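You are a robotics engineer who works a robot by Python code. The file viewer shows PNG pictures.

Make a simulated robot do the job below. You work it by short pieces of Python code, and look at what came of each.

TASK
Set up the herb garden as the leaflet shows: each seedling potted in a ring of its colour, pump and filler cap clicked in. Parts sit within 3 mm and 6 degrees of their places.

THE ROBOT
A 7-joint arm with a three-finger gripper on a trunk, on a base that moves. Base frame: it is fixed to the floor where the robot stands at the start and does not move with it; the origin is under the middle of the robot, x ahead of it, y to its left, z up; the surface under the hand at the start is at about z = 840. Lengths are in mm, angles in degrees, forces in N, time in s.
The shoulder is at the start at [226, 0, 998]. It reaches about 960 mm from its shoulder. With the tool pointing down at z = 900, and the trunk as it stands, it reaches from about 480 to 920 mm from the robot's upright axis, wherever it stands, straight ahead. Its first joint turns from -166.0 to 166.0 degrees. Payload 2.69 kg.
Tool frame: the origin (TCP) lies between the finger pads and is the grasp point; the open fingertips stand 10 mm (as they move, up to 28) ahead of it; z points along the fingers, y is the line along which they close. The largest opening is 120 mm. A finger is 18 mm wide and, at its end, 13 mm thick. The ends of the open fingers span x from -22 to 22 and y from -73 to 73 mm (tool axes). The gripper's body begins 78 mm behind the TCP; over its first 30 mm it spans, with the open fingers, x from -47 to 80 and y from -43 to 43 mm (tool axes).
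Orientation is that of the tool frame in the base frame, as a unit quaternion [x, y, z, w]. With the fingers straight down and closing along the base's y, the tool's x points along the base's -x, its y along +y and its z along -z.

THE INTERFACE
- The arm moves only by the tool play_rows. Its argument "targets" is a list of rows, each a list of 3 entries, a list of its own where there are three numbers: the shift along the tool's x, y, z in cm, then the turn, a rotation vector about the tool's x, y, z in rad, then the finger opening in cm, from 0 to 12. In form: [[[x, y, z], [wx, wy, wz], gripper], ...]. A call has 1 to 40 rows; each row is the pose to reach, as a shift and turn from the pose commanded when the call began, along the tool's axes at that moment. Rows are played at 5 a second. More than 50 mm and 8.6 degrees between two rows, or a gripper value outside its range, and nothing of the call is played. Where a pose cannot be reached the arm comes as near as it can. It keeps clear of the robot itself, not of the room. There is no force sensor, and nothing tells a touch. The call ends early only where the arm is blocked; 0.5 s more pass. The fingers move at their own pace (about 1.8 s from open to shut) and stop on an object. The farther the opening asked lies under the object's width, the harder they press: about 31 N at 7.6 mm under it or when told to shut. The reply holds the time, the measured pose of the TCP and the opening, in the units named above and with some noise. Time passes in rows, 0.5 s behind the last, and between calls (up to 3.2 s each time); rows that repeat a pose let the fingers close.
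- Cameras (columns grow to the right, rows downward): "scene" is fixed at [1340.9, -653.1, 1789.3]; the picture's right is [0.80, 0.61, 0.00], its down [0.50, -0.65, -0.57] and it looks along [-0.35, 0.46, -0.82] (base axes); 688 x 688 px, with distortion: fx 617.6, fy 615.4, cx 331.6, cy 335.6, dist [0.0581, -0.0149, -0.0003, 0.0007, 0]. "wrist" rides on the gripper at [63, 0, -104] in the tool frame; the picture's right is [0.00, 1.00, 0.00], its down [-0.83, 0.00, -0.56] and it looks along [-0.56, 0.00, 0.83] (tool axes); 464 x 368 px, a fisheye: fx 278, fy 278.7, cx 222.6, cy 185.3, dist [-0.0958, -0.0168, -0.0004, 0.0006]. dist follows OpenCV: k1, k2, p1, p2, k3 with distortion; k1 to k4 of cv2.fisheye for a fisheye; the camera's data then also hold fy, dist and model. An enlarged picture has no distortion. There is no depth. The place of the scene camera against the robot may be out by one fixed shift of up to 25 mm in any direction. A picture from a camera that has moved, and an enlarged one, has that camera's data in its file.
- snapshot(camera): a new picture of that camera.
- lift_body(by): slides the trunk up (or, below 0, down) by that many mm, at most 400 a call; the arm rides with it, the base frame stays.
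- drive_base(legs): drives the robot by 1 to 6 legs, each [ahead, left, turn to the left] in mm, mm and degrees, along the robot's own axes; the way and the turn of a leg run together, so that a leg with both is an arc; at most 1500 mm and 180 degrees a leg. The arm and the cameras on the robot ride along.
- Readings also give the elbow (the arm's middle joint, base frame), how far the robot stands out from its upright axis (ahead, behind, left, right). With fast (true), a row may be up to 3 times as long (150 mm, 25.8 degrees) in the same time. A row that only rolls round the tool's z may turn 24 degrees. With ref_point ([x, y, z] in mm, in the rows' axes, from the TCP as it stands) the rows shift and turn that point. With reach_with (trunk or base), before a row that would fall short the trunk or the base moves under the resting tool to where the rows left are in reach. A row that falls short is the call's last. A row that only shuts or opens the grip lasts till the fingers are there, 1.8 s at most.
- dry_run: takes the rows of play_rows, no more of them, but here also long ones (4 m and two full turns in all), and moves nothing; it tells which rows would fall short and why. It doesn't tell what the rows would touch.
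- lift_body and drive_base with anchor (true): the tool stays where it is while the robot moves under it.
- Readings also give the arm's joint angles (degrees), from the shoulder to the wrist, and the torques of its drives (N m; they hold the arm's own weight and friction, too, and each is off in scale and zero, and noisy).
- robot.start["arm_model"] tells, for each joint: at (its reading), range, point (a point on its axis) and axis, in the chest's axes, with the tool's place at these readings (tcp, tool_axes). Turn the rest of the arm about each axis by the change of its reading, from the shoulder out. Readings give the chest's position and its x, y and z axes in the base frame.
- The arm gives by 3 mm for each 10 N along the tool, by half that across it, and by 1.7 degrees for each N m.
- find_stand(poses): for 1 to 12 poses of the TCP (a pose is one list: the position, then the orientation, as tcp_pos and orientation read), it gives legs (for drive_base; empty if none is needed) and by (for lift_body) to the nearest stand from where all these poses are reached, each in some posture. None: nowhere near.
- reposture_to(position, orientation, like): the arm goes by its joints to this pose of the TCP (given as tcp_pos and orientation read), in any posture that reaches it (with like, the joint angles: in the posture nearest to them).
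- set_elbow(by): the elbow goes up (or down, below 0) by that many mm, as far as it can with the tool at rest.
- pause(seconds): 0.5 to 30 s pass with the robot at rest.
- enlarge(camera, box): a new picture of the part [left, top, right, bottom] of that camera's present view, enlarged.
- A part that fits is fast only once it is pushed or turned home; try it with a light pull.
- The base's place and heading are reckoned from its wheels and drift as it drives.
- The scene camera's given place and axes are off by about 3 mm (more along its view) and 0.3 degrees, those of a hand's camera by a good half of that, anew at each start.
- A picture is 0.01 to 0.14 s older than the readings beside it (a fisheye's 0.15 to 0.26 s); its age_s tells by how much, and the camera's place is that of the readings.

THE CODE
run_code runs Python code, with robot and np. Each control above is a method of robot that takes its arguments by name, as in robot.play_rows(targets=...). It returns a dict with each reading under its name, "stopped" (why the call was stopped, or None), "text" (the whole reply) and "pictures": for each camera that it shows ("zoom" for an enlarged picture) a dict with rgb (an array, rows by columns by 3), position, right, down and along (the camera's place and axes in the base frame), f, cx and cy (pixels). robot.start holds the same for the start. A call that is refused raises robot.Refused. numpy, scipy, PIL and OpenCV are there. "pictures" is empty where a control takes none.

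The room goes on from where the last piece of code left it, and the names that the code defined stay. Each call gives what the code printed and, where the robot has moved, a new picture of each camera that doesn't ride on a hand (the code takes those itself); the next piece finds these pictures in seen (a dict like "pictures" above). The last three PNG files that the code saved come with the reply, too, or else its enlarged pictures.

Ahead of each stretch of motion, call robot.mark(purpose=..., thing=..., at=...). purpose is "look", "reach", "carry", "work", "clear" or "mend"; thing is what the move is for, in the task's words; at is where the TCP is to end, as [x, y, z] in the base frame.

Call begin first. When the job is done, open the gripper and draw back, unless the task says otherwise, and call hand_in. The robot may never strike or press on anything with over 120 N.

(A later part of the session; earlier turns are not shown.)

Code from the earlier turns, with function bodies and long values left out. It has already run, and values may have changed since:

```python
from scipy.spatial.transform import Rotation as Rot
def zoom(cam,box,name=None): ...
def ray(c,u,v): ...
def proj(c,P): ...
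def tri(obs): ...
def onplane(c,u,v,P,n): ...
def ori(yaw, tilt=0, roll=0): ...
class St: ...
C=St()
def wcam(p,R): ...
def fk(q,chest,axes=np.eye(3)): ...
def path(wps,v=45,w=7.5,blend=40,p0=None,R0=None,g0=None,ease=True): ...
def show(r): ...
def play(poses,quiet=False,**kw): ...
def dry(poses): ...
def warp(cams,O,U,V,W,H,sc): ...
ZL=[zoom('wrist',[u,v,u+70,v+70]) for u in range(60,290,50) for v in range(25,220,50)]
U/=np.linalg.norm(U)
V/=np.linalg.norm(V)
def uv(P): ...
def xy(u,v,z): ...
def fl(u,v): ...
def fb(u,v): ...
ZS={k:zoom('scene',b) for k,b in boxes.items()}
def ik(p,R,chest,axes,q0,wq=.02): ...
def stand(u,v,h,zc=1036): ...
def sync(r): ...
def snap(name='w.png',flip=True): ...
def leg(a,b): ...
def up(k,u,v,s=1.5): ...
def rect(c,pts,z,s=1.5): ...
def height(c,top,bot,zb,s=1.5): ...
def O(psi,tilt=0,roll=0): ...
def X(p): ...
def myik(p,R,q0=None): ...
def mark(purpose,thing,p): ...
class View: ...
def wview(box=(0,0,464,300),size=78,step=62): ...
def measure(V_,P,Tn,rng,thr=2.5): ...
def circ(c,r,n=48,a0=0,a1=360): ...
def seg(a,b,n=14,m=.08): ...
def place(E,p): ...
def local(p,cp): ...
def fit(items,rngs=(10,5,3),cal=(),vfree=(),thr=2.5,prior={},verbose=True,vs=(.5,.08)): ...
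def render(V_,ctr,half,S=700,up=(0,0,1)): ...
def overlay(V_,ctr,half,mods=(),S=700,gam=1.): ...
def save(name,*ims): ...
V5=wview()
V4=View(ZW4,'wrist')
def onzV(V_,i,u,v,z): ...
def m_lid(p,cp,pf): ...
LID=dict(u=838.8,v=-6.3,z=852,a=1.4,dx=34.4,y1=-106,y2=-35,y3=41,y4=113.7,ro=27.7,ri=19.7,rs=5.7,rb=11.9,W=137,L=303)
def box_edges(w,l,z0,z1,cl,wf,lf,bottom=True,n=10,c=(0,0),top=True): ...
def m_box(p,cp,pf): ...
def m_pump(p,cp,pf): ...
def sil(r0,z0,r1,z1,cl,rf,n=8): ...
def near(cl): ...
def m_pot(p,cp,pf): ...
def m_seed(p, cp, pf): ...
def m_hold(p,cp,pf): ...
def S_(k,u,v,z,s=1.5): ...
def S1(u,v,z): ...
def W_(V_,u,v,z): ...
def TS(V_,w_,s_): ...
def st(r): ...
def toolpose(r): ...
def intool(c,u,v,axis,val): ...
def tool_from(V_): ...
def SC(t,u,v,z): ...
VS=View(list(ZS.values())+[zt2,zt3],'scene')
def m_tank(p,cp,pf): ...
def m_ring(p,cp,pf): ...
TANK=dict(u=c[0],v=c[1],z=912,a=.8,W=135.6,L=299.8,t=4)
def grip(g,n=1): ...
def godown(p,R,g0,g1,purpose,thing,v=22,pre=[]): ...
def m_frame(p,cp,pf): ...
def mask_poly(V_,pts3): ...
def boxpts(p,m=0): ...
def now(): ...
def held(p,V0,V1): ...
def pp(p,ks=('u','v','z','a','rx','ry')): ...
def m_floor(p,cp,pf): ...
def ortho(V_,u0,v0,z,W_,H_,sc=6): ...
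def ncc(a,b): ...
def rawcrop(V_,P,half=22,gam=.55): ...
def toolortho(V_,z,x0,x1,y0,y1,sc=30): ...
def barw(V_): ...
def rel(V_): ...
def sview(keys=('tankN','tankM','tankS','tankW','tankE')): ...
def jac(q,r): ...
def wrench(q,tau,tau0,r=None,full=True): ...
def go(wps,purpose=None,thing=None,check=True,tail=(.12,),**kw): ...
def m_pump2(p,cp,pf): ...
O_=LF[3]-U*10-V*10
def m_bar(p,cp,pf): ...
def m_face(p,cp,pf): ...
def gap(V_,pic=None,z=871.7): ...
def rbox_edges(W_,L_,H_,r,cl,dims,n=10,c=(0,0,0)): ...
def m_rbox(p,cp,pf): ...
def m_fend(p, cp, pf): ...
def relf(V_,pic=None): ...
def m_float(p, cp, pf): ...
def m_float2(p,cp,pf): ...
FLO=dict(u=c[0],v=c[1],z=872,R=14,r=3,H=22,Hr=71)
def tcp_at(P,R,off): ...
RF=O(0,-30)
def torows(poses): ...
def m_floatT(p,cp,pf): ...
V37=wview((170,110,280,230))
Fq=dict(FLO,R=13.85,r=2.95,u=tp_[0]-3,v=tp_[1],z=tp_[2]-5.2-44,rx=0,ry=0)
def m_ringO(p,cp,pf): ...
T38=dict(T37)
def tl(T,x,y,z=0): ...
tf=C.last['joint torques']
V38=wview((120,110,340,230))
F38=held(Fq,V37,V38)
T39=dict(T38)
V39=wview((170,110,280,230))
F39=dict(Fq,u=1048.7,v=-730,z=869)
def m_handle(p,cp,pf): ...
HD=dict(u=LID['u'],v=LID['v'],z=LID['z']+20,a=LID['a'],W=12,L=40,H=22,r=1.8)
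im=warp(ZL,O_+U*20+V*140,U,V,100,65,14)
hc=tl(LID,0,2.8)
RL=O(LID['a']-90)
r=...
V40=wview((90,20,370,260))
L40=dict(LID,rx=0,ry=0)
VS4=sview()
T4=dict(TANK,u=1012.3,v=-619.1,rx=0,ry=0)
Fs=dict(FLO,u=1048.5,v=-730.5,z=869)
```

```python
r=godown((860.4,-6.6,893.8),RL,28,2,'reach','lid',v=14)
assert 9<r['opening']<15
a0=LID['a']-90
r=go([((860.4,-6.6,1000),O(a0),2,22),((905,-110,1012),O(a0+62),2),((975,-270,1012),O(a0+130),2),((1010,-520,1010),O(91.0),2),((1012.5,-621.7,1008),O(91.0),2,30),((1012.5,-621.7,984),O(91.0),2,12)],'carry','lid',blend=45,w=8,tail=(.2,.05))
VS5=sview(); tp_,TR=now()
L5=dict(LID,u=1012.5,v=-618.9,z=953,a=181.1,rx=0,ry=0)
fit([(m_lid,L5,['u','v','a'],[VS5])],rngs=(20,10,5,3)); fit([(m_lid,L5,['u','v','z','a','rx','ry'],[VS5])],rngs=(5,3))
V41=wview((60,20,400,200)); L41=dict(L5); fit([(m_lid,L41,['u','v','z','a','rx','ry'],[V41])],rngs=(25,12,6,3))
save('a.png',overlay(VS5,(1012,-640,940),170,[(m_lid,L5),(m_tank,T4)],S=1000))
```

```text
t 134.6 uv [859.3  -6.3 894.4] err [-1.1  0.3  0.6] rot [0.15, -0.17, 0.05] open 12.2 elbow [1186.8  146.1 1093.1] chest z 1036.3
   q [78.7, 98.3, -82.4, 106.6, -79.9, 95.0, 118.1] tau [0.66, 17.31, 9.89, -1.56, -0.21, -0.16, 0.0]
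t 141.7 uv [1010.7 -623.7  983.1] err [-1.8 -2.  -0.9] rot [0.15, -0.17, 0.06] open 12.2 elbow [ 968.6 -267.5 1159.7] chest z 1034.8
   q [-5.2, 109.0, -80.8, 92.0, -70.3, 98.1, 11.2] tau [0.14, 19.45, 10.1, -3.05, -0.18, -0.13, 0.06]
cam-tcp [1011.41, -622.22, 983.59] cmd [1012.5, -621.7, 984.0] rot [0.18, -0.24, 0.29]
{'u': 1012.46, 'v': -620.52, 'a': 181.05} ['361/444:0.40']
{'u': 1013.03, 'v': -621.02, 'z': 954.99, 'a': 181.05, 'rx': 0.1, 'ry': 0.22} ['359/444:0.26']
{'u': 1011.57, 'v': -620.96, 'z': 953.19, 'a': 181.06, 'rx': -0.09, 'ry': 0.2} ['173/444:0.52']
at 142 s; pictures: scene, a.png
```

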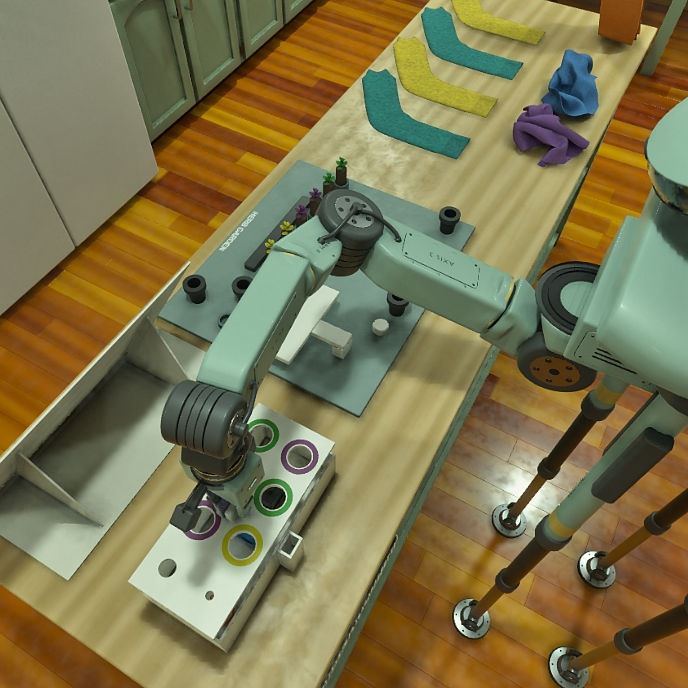

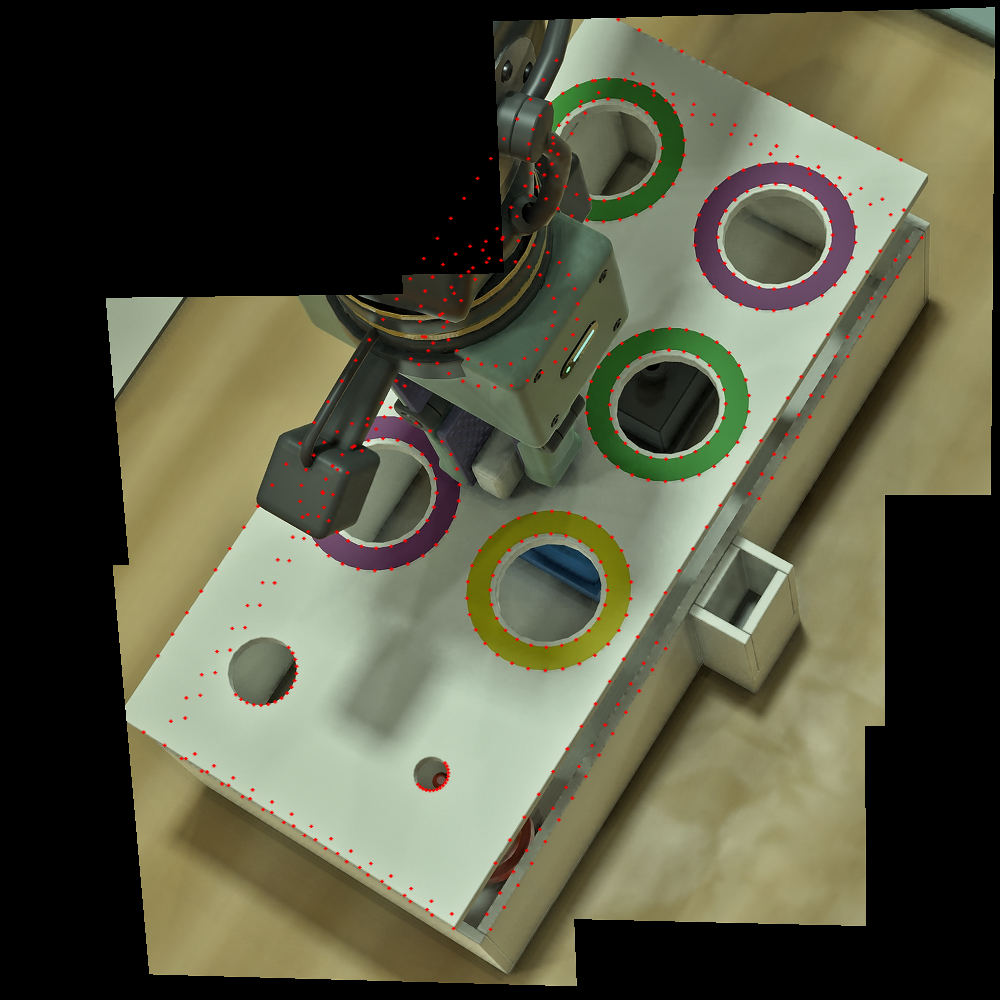

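```python
tf=C.last['joint torques']
r=go([((1012.5,-620.0,975),O(91.07),2,7),((1012.5,-620.0,955.5),O(91.07),2,7)],'carry','lid',blend=2,tail=(.2,.05))
print(*wrench(r['joint angles'],r['joint torques'],tf))
VS6=sview(); now()
L6=dict(L5,u=1012.5,v=-618.9,z=924.5,rx=0,ry=0); fit([(m_lid,L6,['u','v','a'],[VS6])],rngs=(10,5,3)); L7=dict(L6); fit([(m_lid,L7,['u','v','z','a','rx','ry'],[VS6])],rngs=(4,3))
save('a.png',overlay(VS6,(1012,-640,920),170,[(m_lid,L6)],S=1000))
```

```text
t 143.5 uv [1012.7 -620.3  957.1] err [ 0.2 -0.3  1.6] rot [0.15, -0.17, -0.01] open 12.2 elbow [ 965.7 -265.7 1146.9] chest z 1034.8
   q [-4.6, 107.1, -82.7, 94.4, -72.1, 95.7, 11.9] tau [0.73, 18.5, 10.02, -2.88, -0.21, -0.12, -0.01]
force by the hand [-0.2, 0.1, -1.4] 6d [-0.34, 1.97, -1.55, -0.49, -0.08, 0.07]
cam-tcp [1013.27, -621.42, 955.38] cmd [1012.5, -620.0, 955.5] rot [0.08, -0.26, 0.15]
{'u': 1012.5, 'v': -618.99, 'a': 181.07} ['351/444:0.49']
{'u': 1013.2, 'v': -619.64, 'z': 927.06, 'a': 181.06, 'rx': 0.05, 'ry': 0.29} ['358/444:0.26']
at 144 s; pictures: scene, a.png
```

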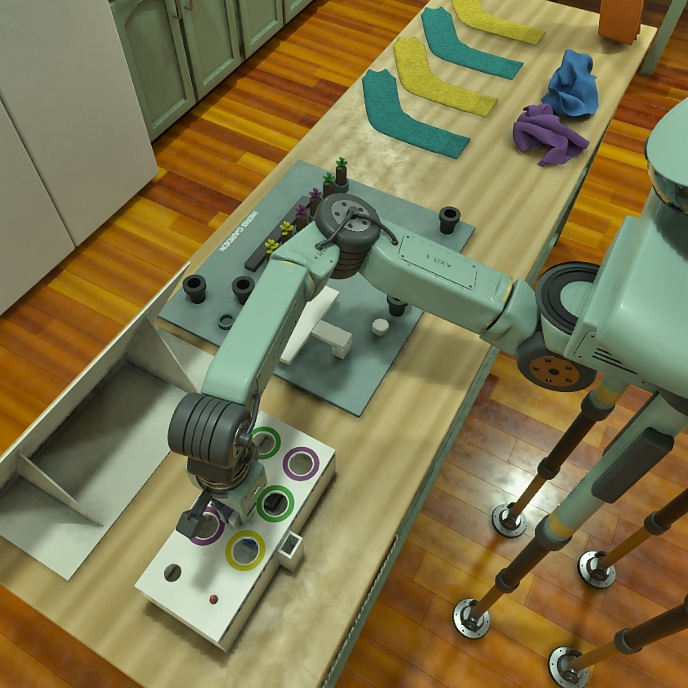

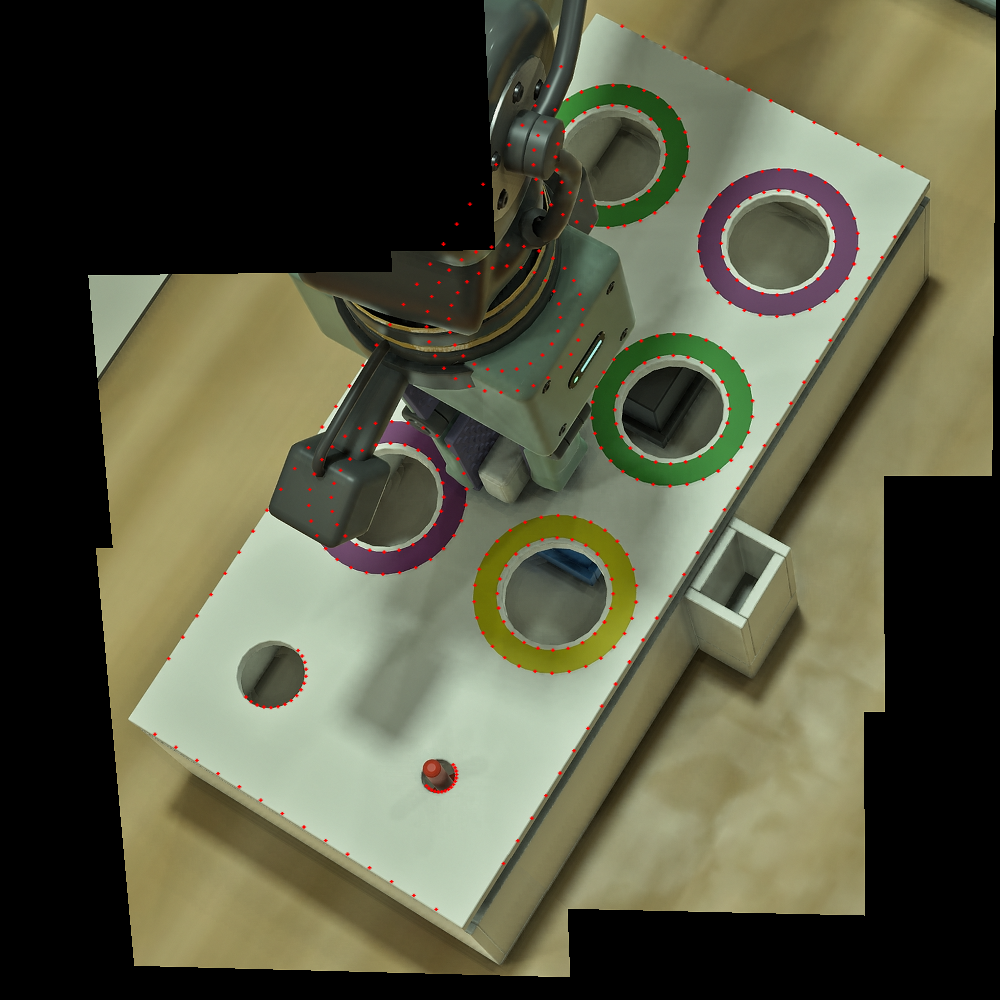

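```python
r=go([((1012.4,-619.9,942.3),O(91.07),2,3.5)],'carry','lid',tail=(.2,),ease=False)
print(*wrench(r['joint angles'],r['joint torques'],tf))
VS6=sview(('tankN','tankM','tankS','tankE')); now()
L7=dict(L6,z=915); fit([(m_lid,L7,['u','v','z','a','rx','ry'],[VS6])],rngs=(15,8,4,3))
save('a.png',overlay(VS6,(1012,-640,920),170,[(m_lid,L7)],S=1000))
```

```text
t 144.7 uv [1012.5 -620.6  947. ] err [ 0.1 -0.7  4.7] rot [-0.16, 0.01, 0.15] open 12.2 elbow [ 961.  -263.8 1140.8] chest z 1035.1
   q [-4.3, 106.4, -83.3, 95.3, -72.9, 94.8, 12.1] tau [-0.03, 16.1, 7.32, -2.3, 0.06, -0.07, -0.01]
force by the hand [0.7, 0.3, -8.2] 6d [-0.28, -0.59, -7.97, 0.23, -0.32, 0.07]
cam-tcp [1011.66, -620.58, 946.94] cmd [1012.4, -619.9, 942.3] rot [-0.14, -0.05, 0.31]
{'u': 1012.82, 'v': -618.97, 'z': 917.95, 'a': 181.18, 'rx': 0.29, 'ry': -0.08} ['344/444:0.25']
at 145 s; pictures: scene, a.png
```

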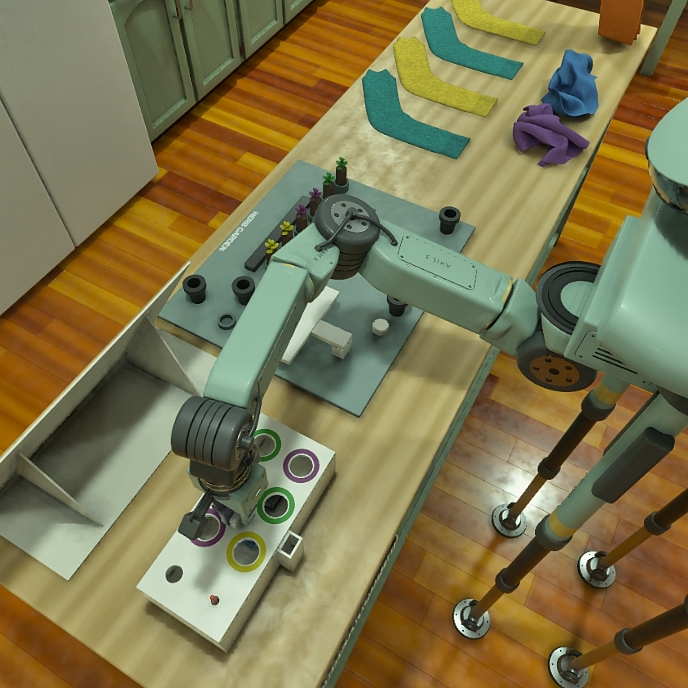

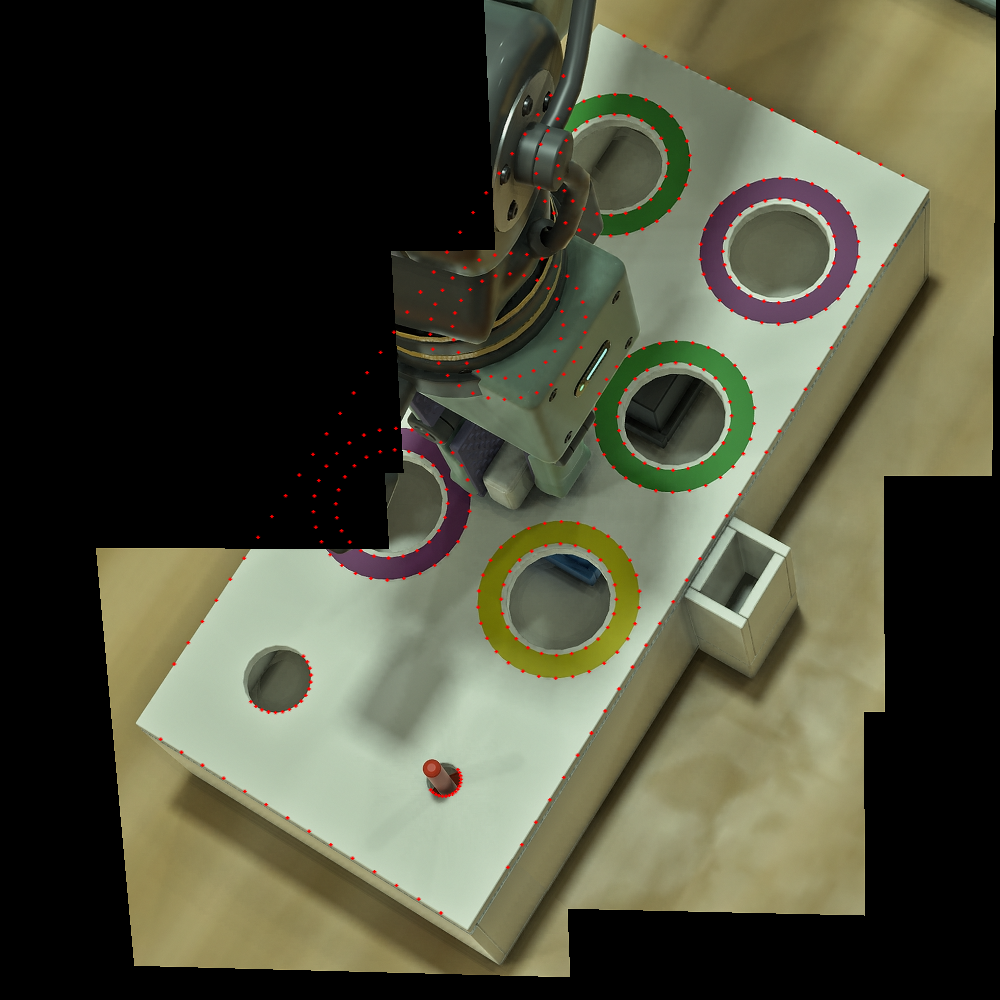

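```python
save('a.png',*[overlay(VS6,tl(T4,*q,0),22,S=550,gam=.9) for q in [(68,150),(68,0),(68,-150)]])
def m_cap(p,cp,pf):  # origin: top
    cl=local(pf,cp);a=near(cl)
    return place([circ((0,0,-.7),p['R']-.5,20,a+110,a+250)]+sil(p['R'],-3,p['R'],-pf['H']+2,cl,pf['R'],6)+[circ((0,0,-p['H']),p['R']-.4,8,a+35,a+70),circ((0,0,-p['H']),p['R']-.4,8,a-70,a-35)],p)
c=S_('cap',502,580,873); print(c)
CAP=dict(u=c[0],v=c[1],z=873,R=14.8,H=12)
VSc=View([ZS['cap']],'scene'); fit([(m_cap,CAP,['u','v','R','H'],[VSc])],rngs=(8,4,3),thr=1.5)
im=warp(ZL,O_+U*197+V*126,U,V,26,26,25)
save('b.png',overlay(VSc,(CAP['u'],CAP['v'],865),25,[(m_cap,CAP)],S=650),im)
```

```text
[1010.2 -190.8  873. ]
{'u': 1010.19, 'v': -190.92, 'R': 14.99, 'H': 14.19} ['48/48:0.24']
at 145 s; pictures: a.png, b.png
```

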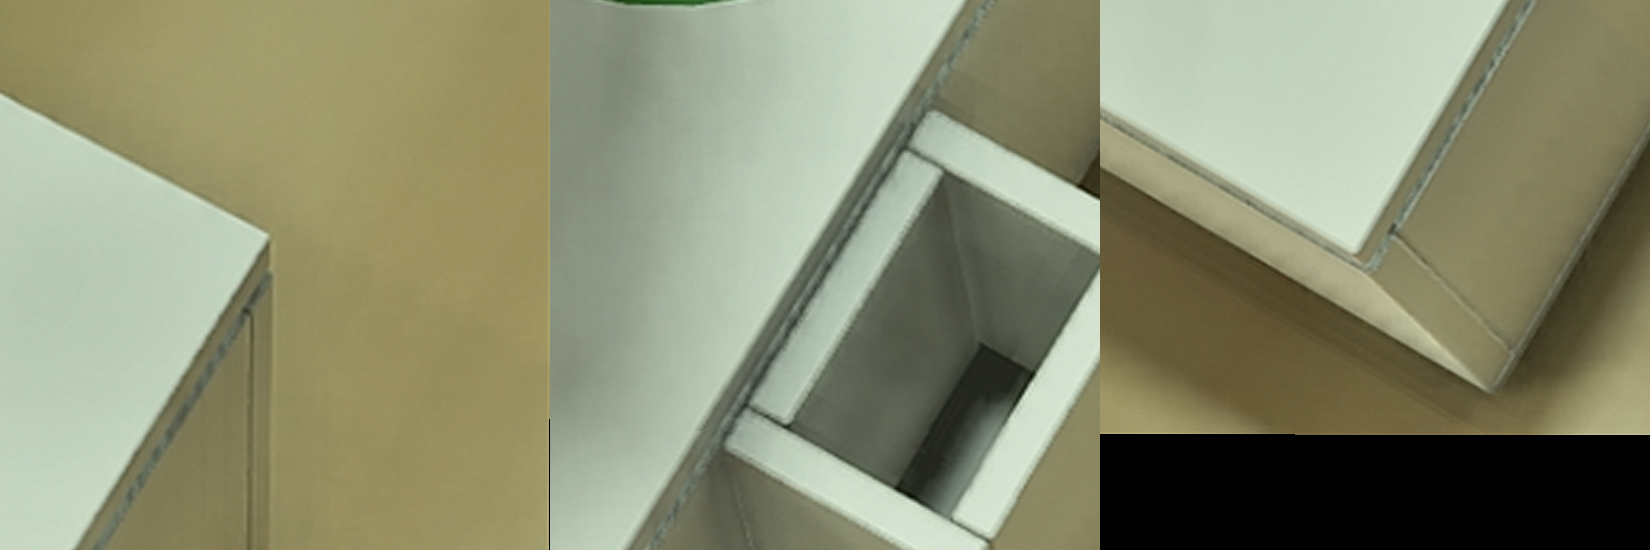

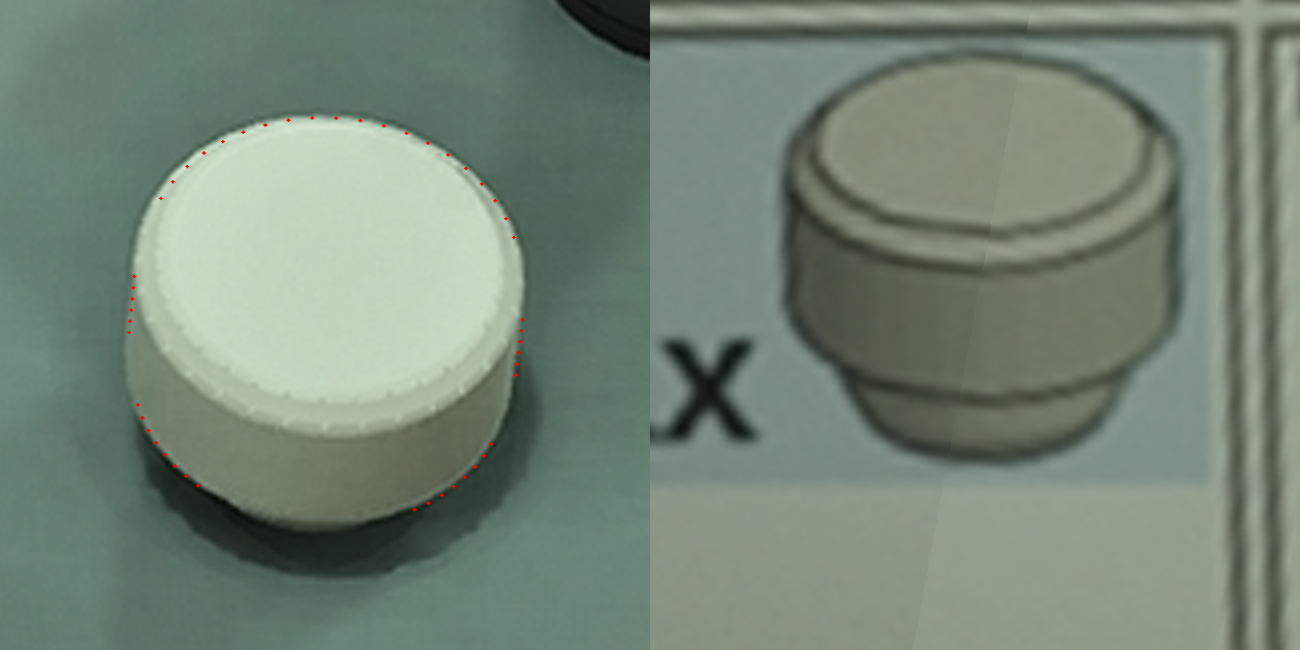

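```python
mark('clear','lid',X((1012.4,-619.9,990)))
r=play([(X((1012.4,-619.9,946)),O(91.07),30.)],quiet=True)
r=go([((1012.4,-619.9,990),O(91.07),32,22),((1010.2,-191,975),O(91),46),((1010.2,-191,915),O(91),46,20)],'reach','filler cap',blend=25)
V42=wview((150,40,290,190)); tp_,TR=now()
C42=dict(CAP,R=15,H=14); fit([(m_cap,C42,['u','v','z'],[V42])],rngs=(25,12,6,3),thr=1.5)
C43=dict(C42); fit([(m_cap,C43,['u','v','z','R','H'],[V42,VSc])],rngs=(6,3),thr=1.5)
VS7=sview(); LT=dict(L7); fit([(m_lid,LT,['u','v','z','a','rx','ry'],[VS7])],rngs=(6,4,3))
save('a.png',overlay(V42,(1010,-191,870),35,[(m_cap,C42)],S=800),overlay(VS7,(1012,-619,910),170,[(m_lid,LT)],S=800))
```

```text
t 149.2 uv [1010.3 -192.4  917.7] err [ 0.1 -1.4  2.7] rot [0.25, 0.07, -0.1] open 45.6 elbow [1163.5  131.8 1115.7] chest z 1036.3
   q [74.5, 101.2, -70.7, 139.9, -68.2, 93.6, -21.0] tau [0.0, 12.25, 7.29, -3.65, -0.03, -0.02, -0.02]
cam-tcp [1009.24, -192.08, 916.79] cmd [1010.2, -191.0, 915.0] rot [0.26, 0.09, 0.25]
{'u': 1008.5, 'v': -191.77, 'z': 874.38} ['48/48:0.57']
{'u': 1008.44, 'v': -189.42, 'z': 869.29, 'R': 15.38, 'H': 15.57} ['48/48:0.50', '40/48:1.74']
{'u': 1012.94, 'v': -618.62, 'z': 917.08, 'a': 181.15, 'rx': 0.1, 'ry': -0.03} ['440/444:0.24']
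at 149 s; pictures: scene, a.png
```

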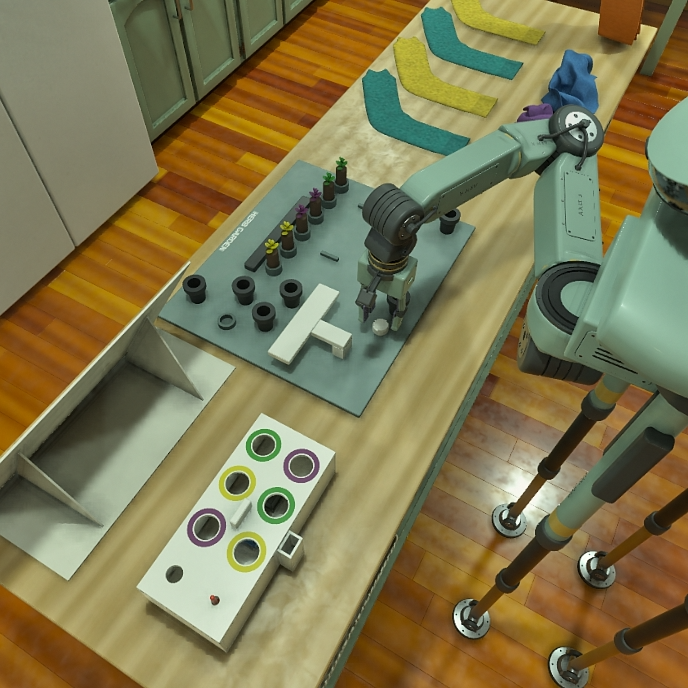

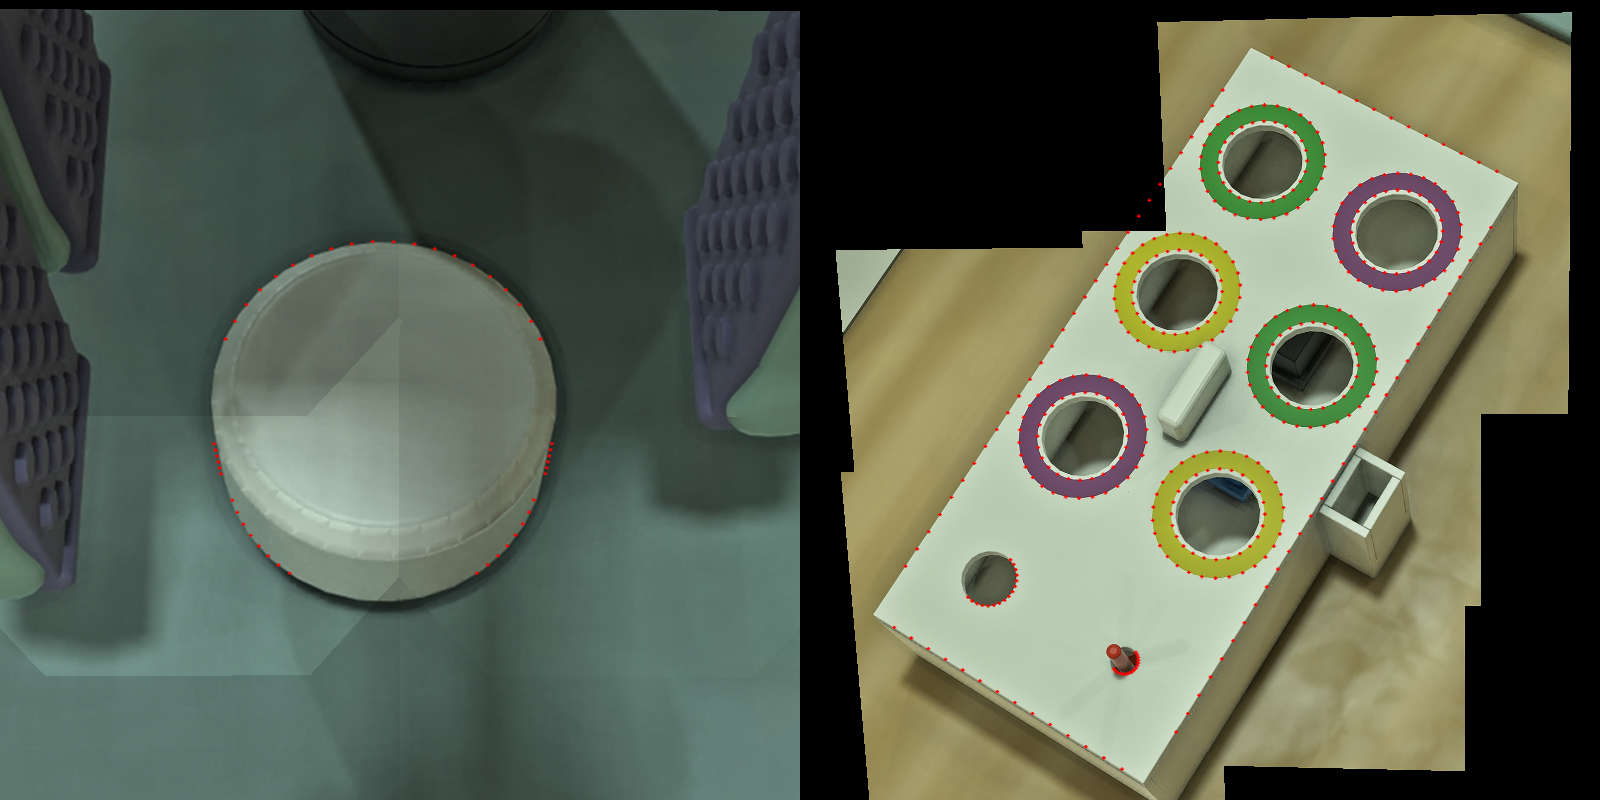

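```python
r=godown((1009.6,-190.8,888.3),O(91),42,20,'reach','filler cap',v=14)
assert 26<r['opening']<33
LT.update(u=1012.5,v=-618.4,z=915.5,a=181.15,rx=0,ry=0); hole=tl(LT,LID['dx'],LID['y4']); print(hole)
r=go([((1009.6,-192,1000),O(91),20,28),((hole[0],hole[1],1003),O(91),20),((hole[0],hole[1],964),O(91),20,14)],'carry','filler cap',blend=30,tail=(.2,.05))
V43=wview((90,20,370,260)); tp_,TR=now()
CH=dict(CAP,u=tp_[0],v=tp_[1],z=tp_[2]-16,R=15,H=14); fit([(m_cap,CH,['u','v','z'],[V43])],rngs=(25,12,6,3),thr=1.5)
L43=dict(LT); fit([(m_lid,L43,['u','v','z','a'],[V43])],rngs=(20,10,6,3)); print(tl(L43,LID['dx'],LID['y4']))
save('a.png',overlay(V43,(hole[0],hole[1]+15,925),65,[(m_cap,CH),(m_lid,L43)],S=1000))
```

```text
t 150.7 uv [1009.4 -193.2  888.9] err [-0.2 -2.4  0.6] rot [0.24, -0.1, 0.06] open 29.5 elbow [1160.3  131.4 1105.4] chest z 1036.3
   q [74.2, 99.7, -75.4, 141.2, -72.6, 91.6, -20.5] tau [0.3, 12.32, 7.13, -3.08, -0.1, -0.02, -0.01]
[ 980.8 -731.1  915.5]
t 155.2 uv [ 979.4 -731.1  964. ] err [-1.4 -0.   0. ] rot [0.24, -0.1, 0.06] open 29.5 elbow [1008.5 -377.4 1142.1] chest z 1034.3
   q [-24.7, 107.6, -90.4, 63.1, -73.9, 97.8, -0.2] tau [0.45, 23.55, 8.25, -2.58, -0.06, -0.04, -0.03]
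cam-tcp [982.07, -731.52, 964.26] cmd [980.79, -731.07, 964.0] rot [0.33, -0.11, 0.15]
{'u': 981.48, 'v': -731.6, 'z': 949.61} ['36/48:0.91']
{'u': 1013.75, 'v': -618.2, 'z': 915.65, 'a': 180.9} ['146/444:0.72']
[ 981.6 -730.7  915.7]
at 155 s; pictures: scene, a.png
```

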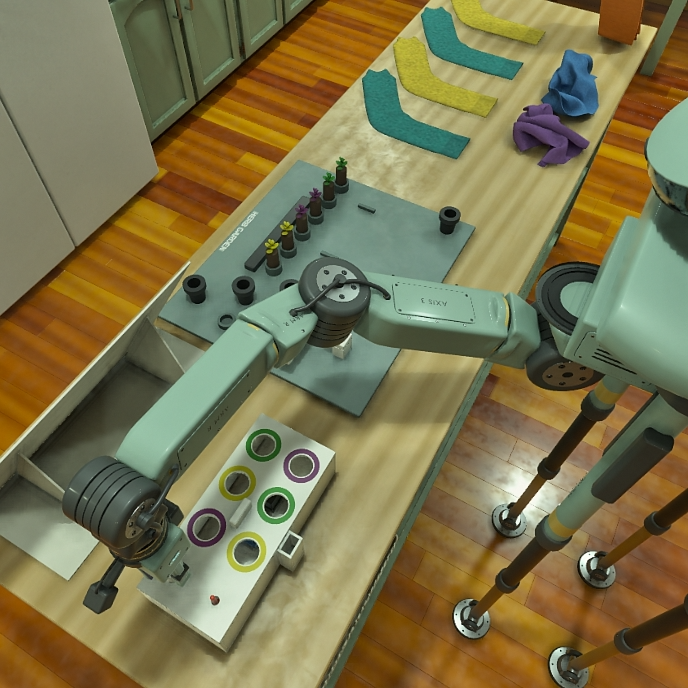

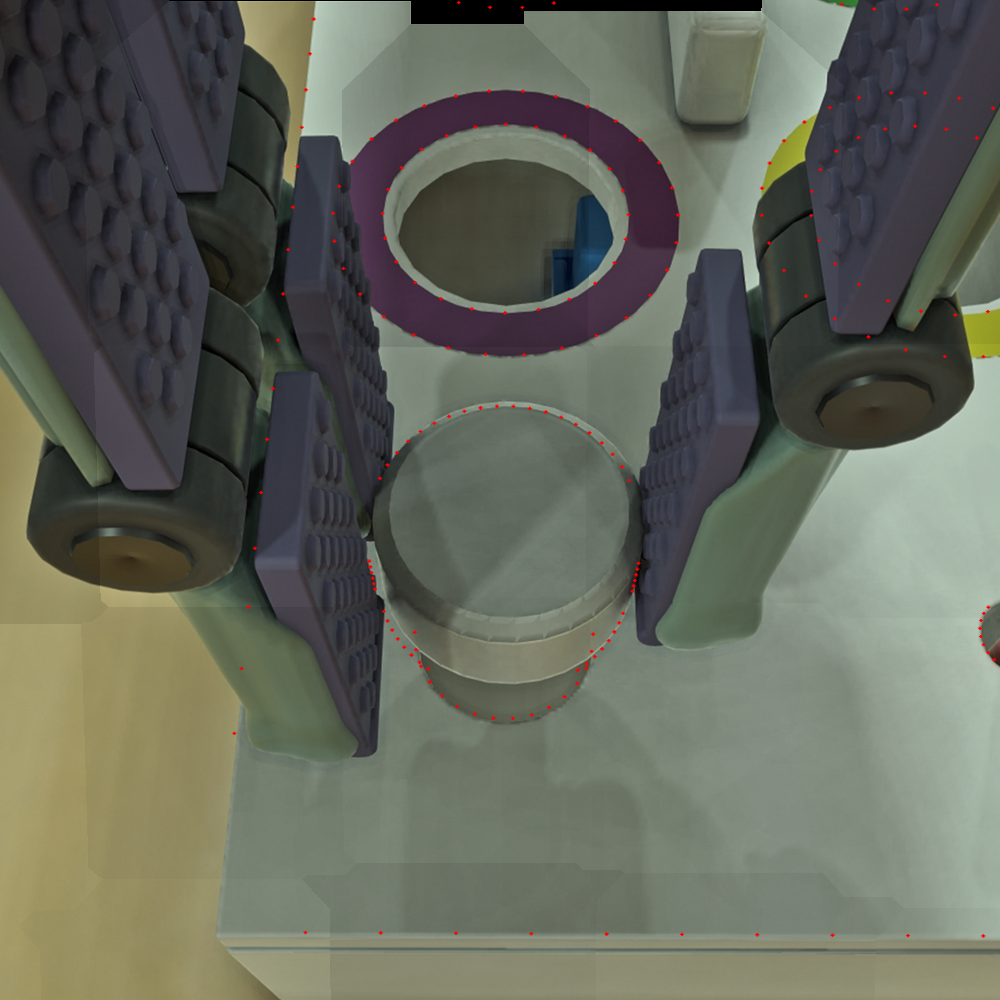

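```python
tf=C.last['joint torques']
r=go([((980.9,-730.3,953),O(91),20,7),((980.9,-730.0,935),O(91),20,4)],'work','filler cap',blend=1,tail=(.3,.1))
print(*wrench(r['joint angles'],r['joint torques'],tf))
def m_cap2(p,cp,pf):
    cl=local(pf,cp);a=near(cl)
    return place([circ((0,0,-1.5),15,20,a+135,a+225),circ((0,0,-14),15,24,a-50,a+50)],p)
def relc(V_,pic=None):
    a=held(CH,V43,V_); fit([(m_cap2,a,['u','v','z'],[V_])],rngs=(12,6,3),thr=1.5,verbose=False)
    b=dict(L43); fit([(m_lid,b,['u','v','z','a'],[V_])],rngs=(20,10,6,3),verbose=False); h=tl(b,LID['dx'],LID['y4'])
    print('cap over hole',(np.array([a[k] for k in 'uvz'])-h).round(2).tolist(),'lid z %.2f'%h[2])
    if pic: save(pic,overlay(V_,(h[0],h[1]+5,922),45,[(m_cap2,a),(m_lid,b)],S=900))
V44=wview((130,20,330,260)); now(); relc(V43); relc(V44,'a.png')
```

```text
t 157.3 uv [ 980.  -734.2  949.2] err [-0.9 -4.2 14.2] rot [-0.8, 0.21, -0.1] open 29.5 elbow [1006.5 -371.6 1136.7] chest z 1034.8
   q [-23.7, 106.4, -90.8, 65.3, -74.9, 95.4, 0.6] tau [1.66, 8.24, -1.11, 0.87, 0.74, 2.22, -0.01]
force by the hand [3.1, 9.2, -27.1] 6d [2.26, 7.58, -26.79, 0.38, -0.24, -0.02]
cam-tcp [981.07, -733.62, 948.42] cmd [980.9, -730.0, 935.0] rot [-0.54, 0.4, 0.33]
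cap over hole [0.39, 2.37, 28.94] lid z 915.64
cap over hole [-1.87, -0.81, 15.43] lid z 916.30
at 157 s; pictures: scene, a.png
```

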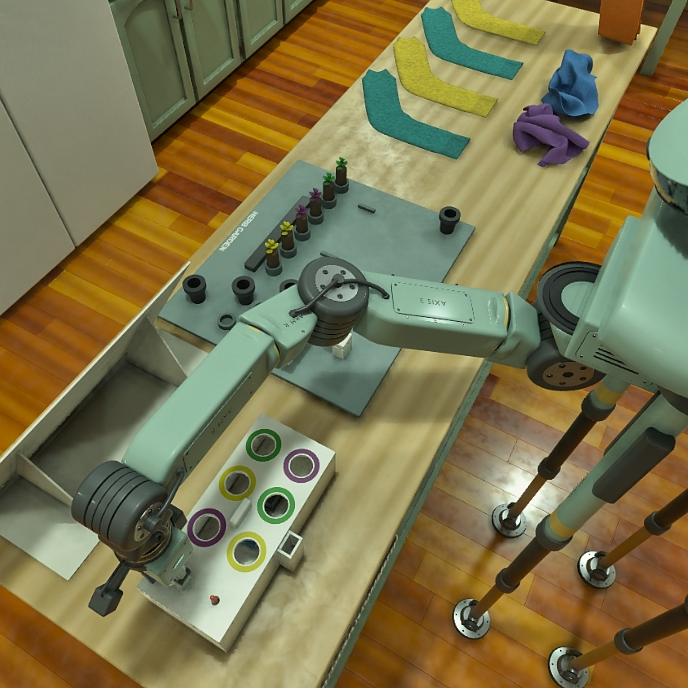

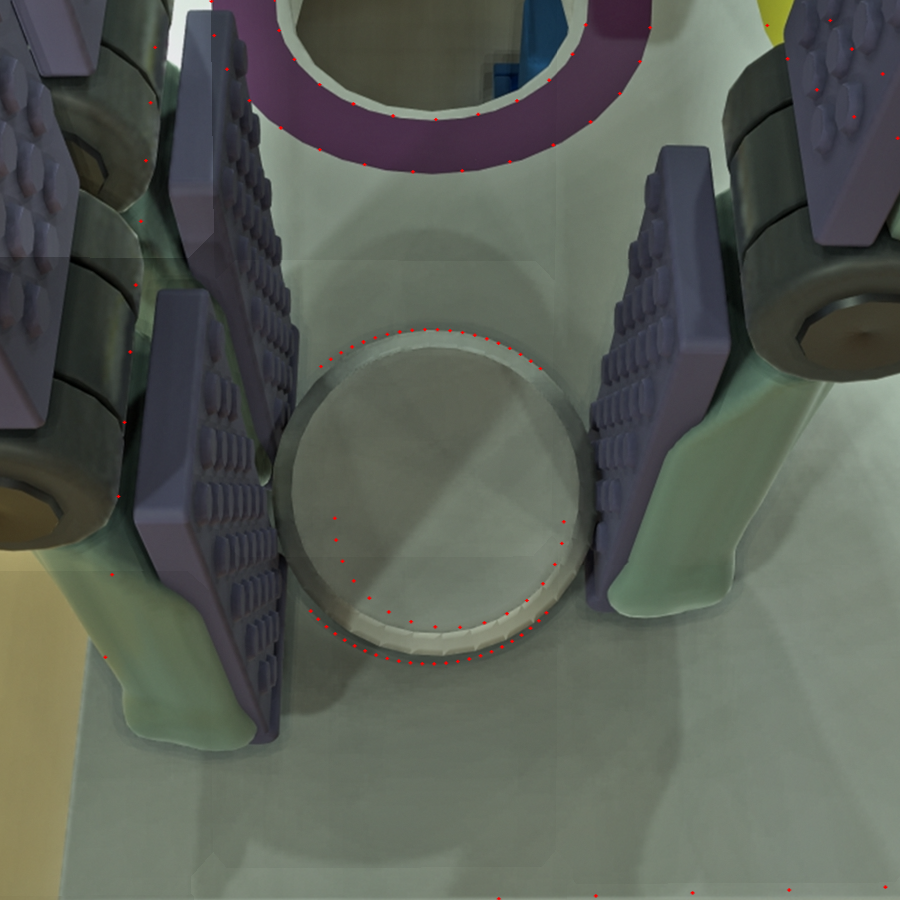

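```python
def m_cap3(p,cp,pf):
    cl=local(pf,cp);a=near(cl); ang=np.degrees(np.arctan2(np.hypot(*cl[:2])-15,cl[2]))
    E=[circ((0,0,0),p['rt'],40),circ((0,0,-p['c']),p['R'],36)]
    if ang>6: E.append(circ((0,0,-p['H']),p['R'],24,a-50,a+50))
    return place(E,p)
def up3(p): return Rot.from_euler('xyz',[p.get('rx',0),p.get('ry',0),p.get('a',0)],degrees=True).apply([0,0,1])
c42=dict(u=1008.5,v=-191.5,z=874,R=15,rt=13.3,c=1.6,H=14,rx=0,ry=0); fit([(m_cap3,c42,['u','v','z','rt','c','H'],[V42])],rngs=(8,4,3),thr=1.)
c43=dict(c42,u=981.5,v=-731.2,z=948.5); fit([(m_cap3,c43,['u','v','z'],[V43])],rngs=(10,5,3),thr=1.); fit([(m_cap3,c43,['u','v','z','rx'],[V43])],rngs=(5,3),thr=1.)
c44=dict(c42,u=980.5,v=-735.5,z=933,rx=20); fit([(m_cap3,c44,['u','v','z'],[V44])],rngs=(20,10,5),thr=1.); fit([(m_cap3,c44,['u','v','z','rx','ry'],[V44])],rngs=(6,4,3),thr=1.)
b=dict(L43); fit([(m_lid,b,['u','v','z','a'],[V44])],rngs=(20,10,6,3)); print(tl(b,LID['dx'],LID['y4']),'plug foot',tl(c44,0,0,-24),tl(c43,0,0,-24))
save('a.png',overlay(V42,(1008.5,-191,870),22,[(m_cap3,c42)],S=600,gam=.8),overlay(V43,(981,-731,942),22,[(m_cap3,c43)],S=600,gam=.8),overlay(V44,(981,-734,928),22,[(m_cap3,c44)],S=600,gam=.8))
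VS8=View([zoom('scene',[120,520,235,635])],'scene'); save('b.png',overlay(VS8,(981,-731,925),40,[(m_cap3,c44)],S=800))
```

```text
{'u': 1008.51, 'v': -191.01, 'z': 874.48, 'rt': 13.35, 'c': 3.3, 'H': 14.99} ['92/100:0.33']
{'u': 981.75, 'v': -730.48, 'z': 948.96} ['51/100:1.09']
{'u': 981.73, 'v': -729.61, 'z': 947.45, 'rx': 1.38} ['56/100:0.89']
{'u': 980.68, 'v': -736.0, 'z': 932.92} ['61/76:1.61']
{'u': 980.47, 'v': -736.55, 'z': 933.94, 'rx': 19.63, 'ry': -3.8} ['54/76:0.60']
{'u': 1010.92, 'v': -618.25, 'z': 916.3, 'a': 182.67} ['68/444:0.57']
[ 982.2 -731.7  916.3] plug foot [ 982.  -728.5  911.4] [ 981.7 -729.   923.5]
at 157 s; pictures: a.png, b.png
```

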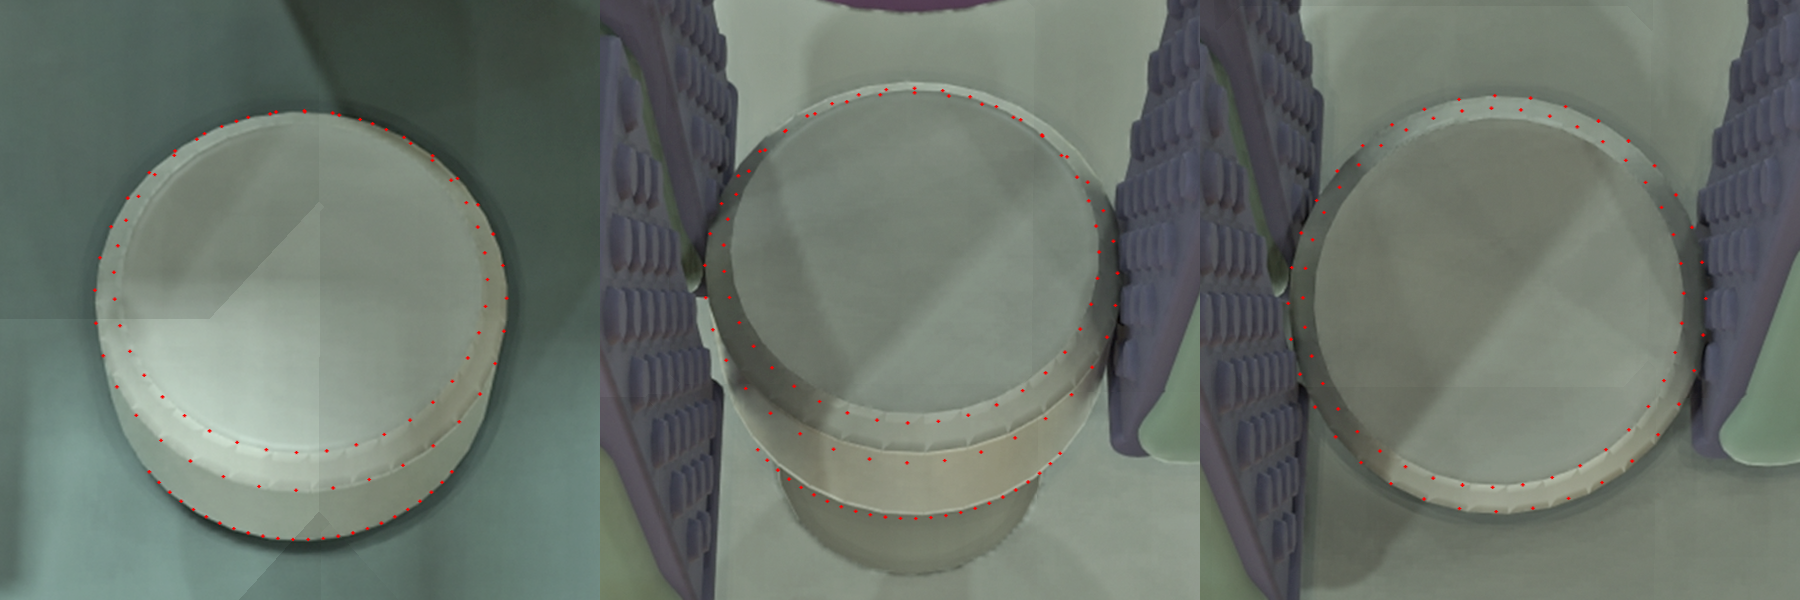

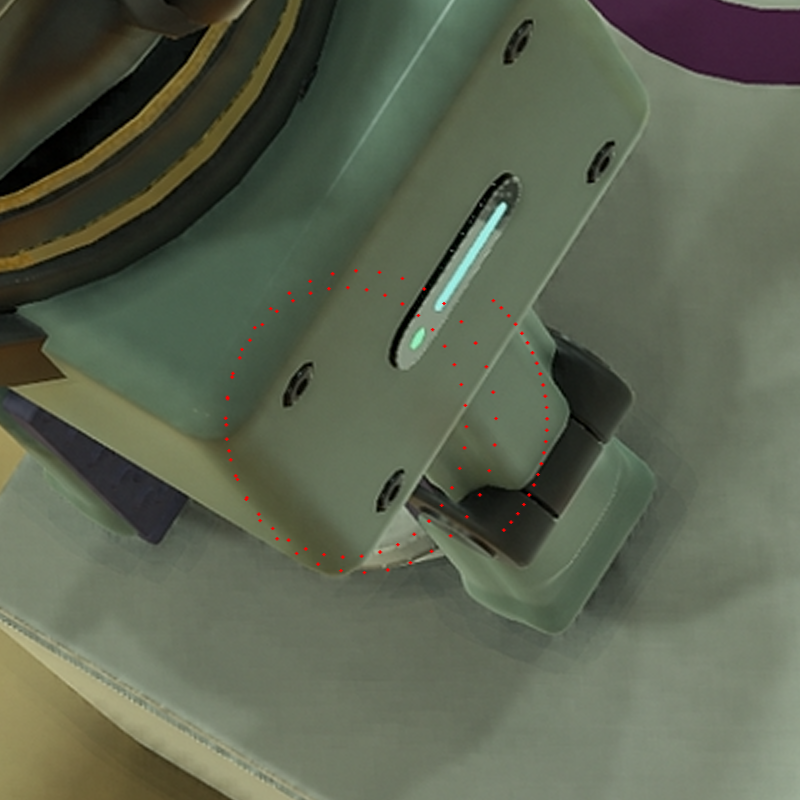

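```python
mark('mend','filler cap',X((981.3,-736.4,947)))
r=play([(X(p_),O(91),g) for p_,g in [((980.9,-732,942),20),((981,-734.2,948.3),20),((981.2,-735.4,948.8),27),((981.3,-736.6,948.6),27),((981.3,-736.5,947.2),27),((981.3,-736.3,946.8),27)]],quiet=True); st(r)
print(*wrench(r['joint angles'],r['joint torques'],tf))
def m_cap4(p,cp,pf):
    cl=local(pf,cp);a=near(cl); ang=np.degrees(np.arctan2(np.hypot(*cl[:2])-15,cl[2]))
    E=[circ((0,0,0),p['rt'],48),circ((0,0,-p['c']),p['R'],14,a+130,a+230),circ((0,0,-p['c']),p['R'],14,a-50,a+50)]
    if ang>6: E.append(circ((0,0,-p['H']),p['R'],24,a-50,a+50))
    return place(E,p)
c43=dict(u=981.7,v=-730.3,z=948,R=15,rt=13,c=2,H=14,rx=0,ry=0); fit([(m_cap4,c43,['u','v','z'],[V43])],rngs=(10,5,3),thr=.8); fit([(m_cap4,c43,['u','v','z','rt','c','H'],[V43])],rngs=(5,3),thr=.8)
def relc(V_,c0,pic='a.png',free=('u','v','z','rx','ry')):
    a=dict(c43,**c0); fit([(m_cap4,a,['u','v'],[V_])],rngs=(25,14,8),thr=.8,verbose=False); fit([(m_cap4,a,list(free),[V_])],rngs=(10,6,4,3),thr=.8)
    b=dict(LT,u=1013.2); fit([(m_lid,b,['u','v','z'],[V_])],rngs=(20,10,6,3)); h=tl(b,LID['dx'],LID['y4'])
    print('cap top over hole',(np.array([a[k] for k in 'uvz'])-h).round(2).tolist(),'head underside',(tl(a,0,0,-14)-h).round(2).tolist(),'hole',h)
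    if pic: save(pic,overlay(V_,(h[0],h[1]+5,922),40,[(m_cap4,a),(m_lid,b)],S=900,gam=.8))
    return a
V45=wview((110,20,350,260)); now(); c45=relc(V45,dict(u=981,v=-738,z=932.5,rx=18))
```

```text
t 158.8 uv [ 981.5 -737.   947.9] err [ 0.2 -0.7  1.1] rot [0.17, 0.15, 0.06] open 29.5 elbow [1009.2 -380.8 1134.8] chest z 1033.7
   q [-25.0, 106.4, -91.3, 63.5, -74.8, 96.4, 0.1] tau [0.0, 21.67, 7.93, -2.29, -0.07, -0.36, 0.02]
force by the hand [0.1, -1.4, -3.1] 6d [0.29, -1.09, -3.18, -0.08, 0.03, -0.05]
{'u': 981.95, 'v': -729.74, 'z': 948.36} ['100/100:0.24']
{'u': 981.95, 'v': -729.72, 'z': 948.3, 'rt': 13.0, 'c': 1.96, 'H': 14.05} ['100/100:0.21']
cam-tcp [980.95, -734.94, 947.12] cmd [981.3, -736.3, 946.8] rot [0.29, 0.11, 0.3]
{'u': 980.77, 'v': -735.73, 'z': 932.2, 'rx': 13.32, 'ry': 0.65} ['99/100:0.28']
{'u': 1011.83, 'v': -618.36, 'z': 915.36} ['93/444:0.97']
cap top over hole [0.65, -4.69, 16.83] head underside [0.49, -1.47, 3.21] hole [ 980.1 -731.   915.4]
at 159 s; pictures: scene, a.png
```

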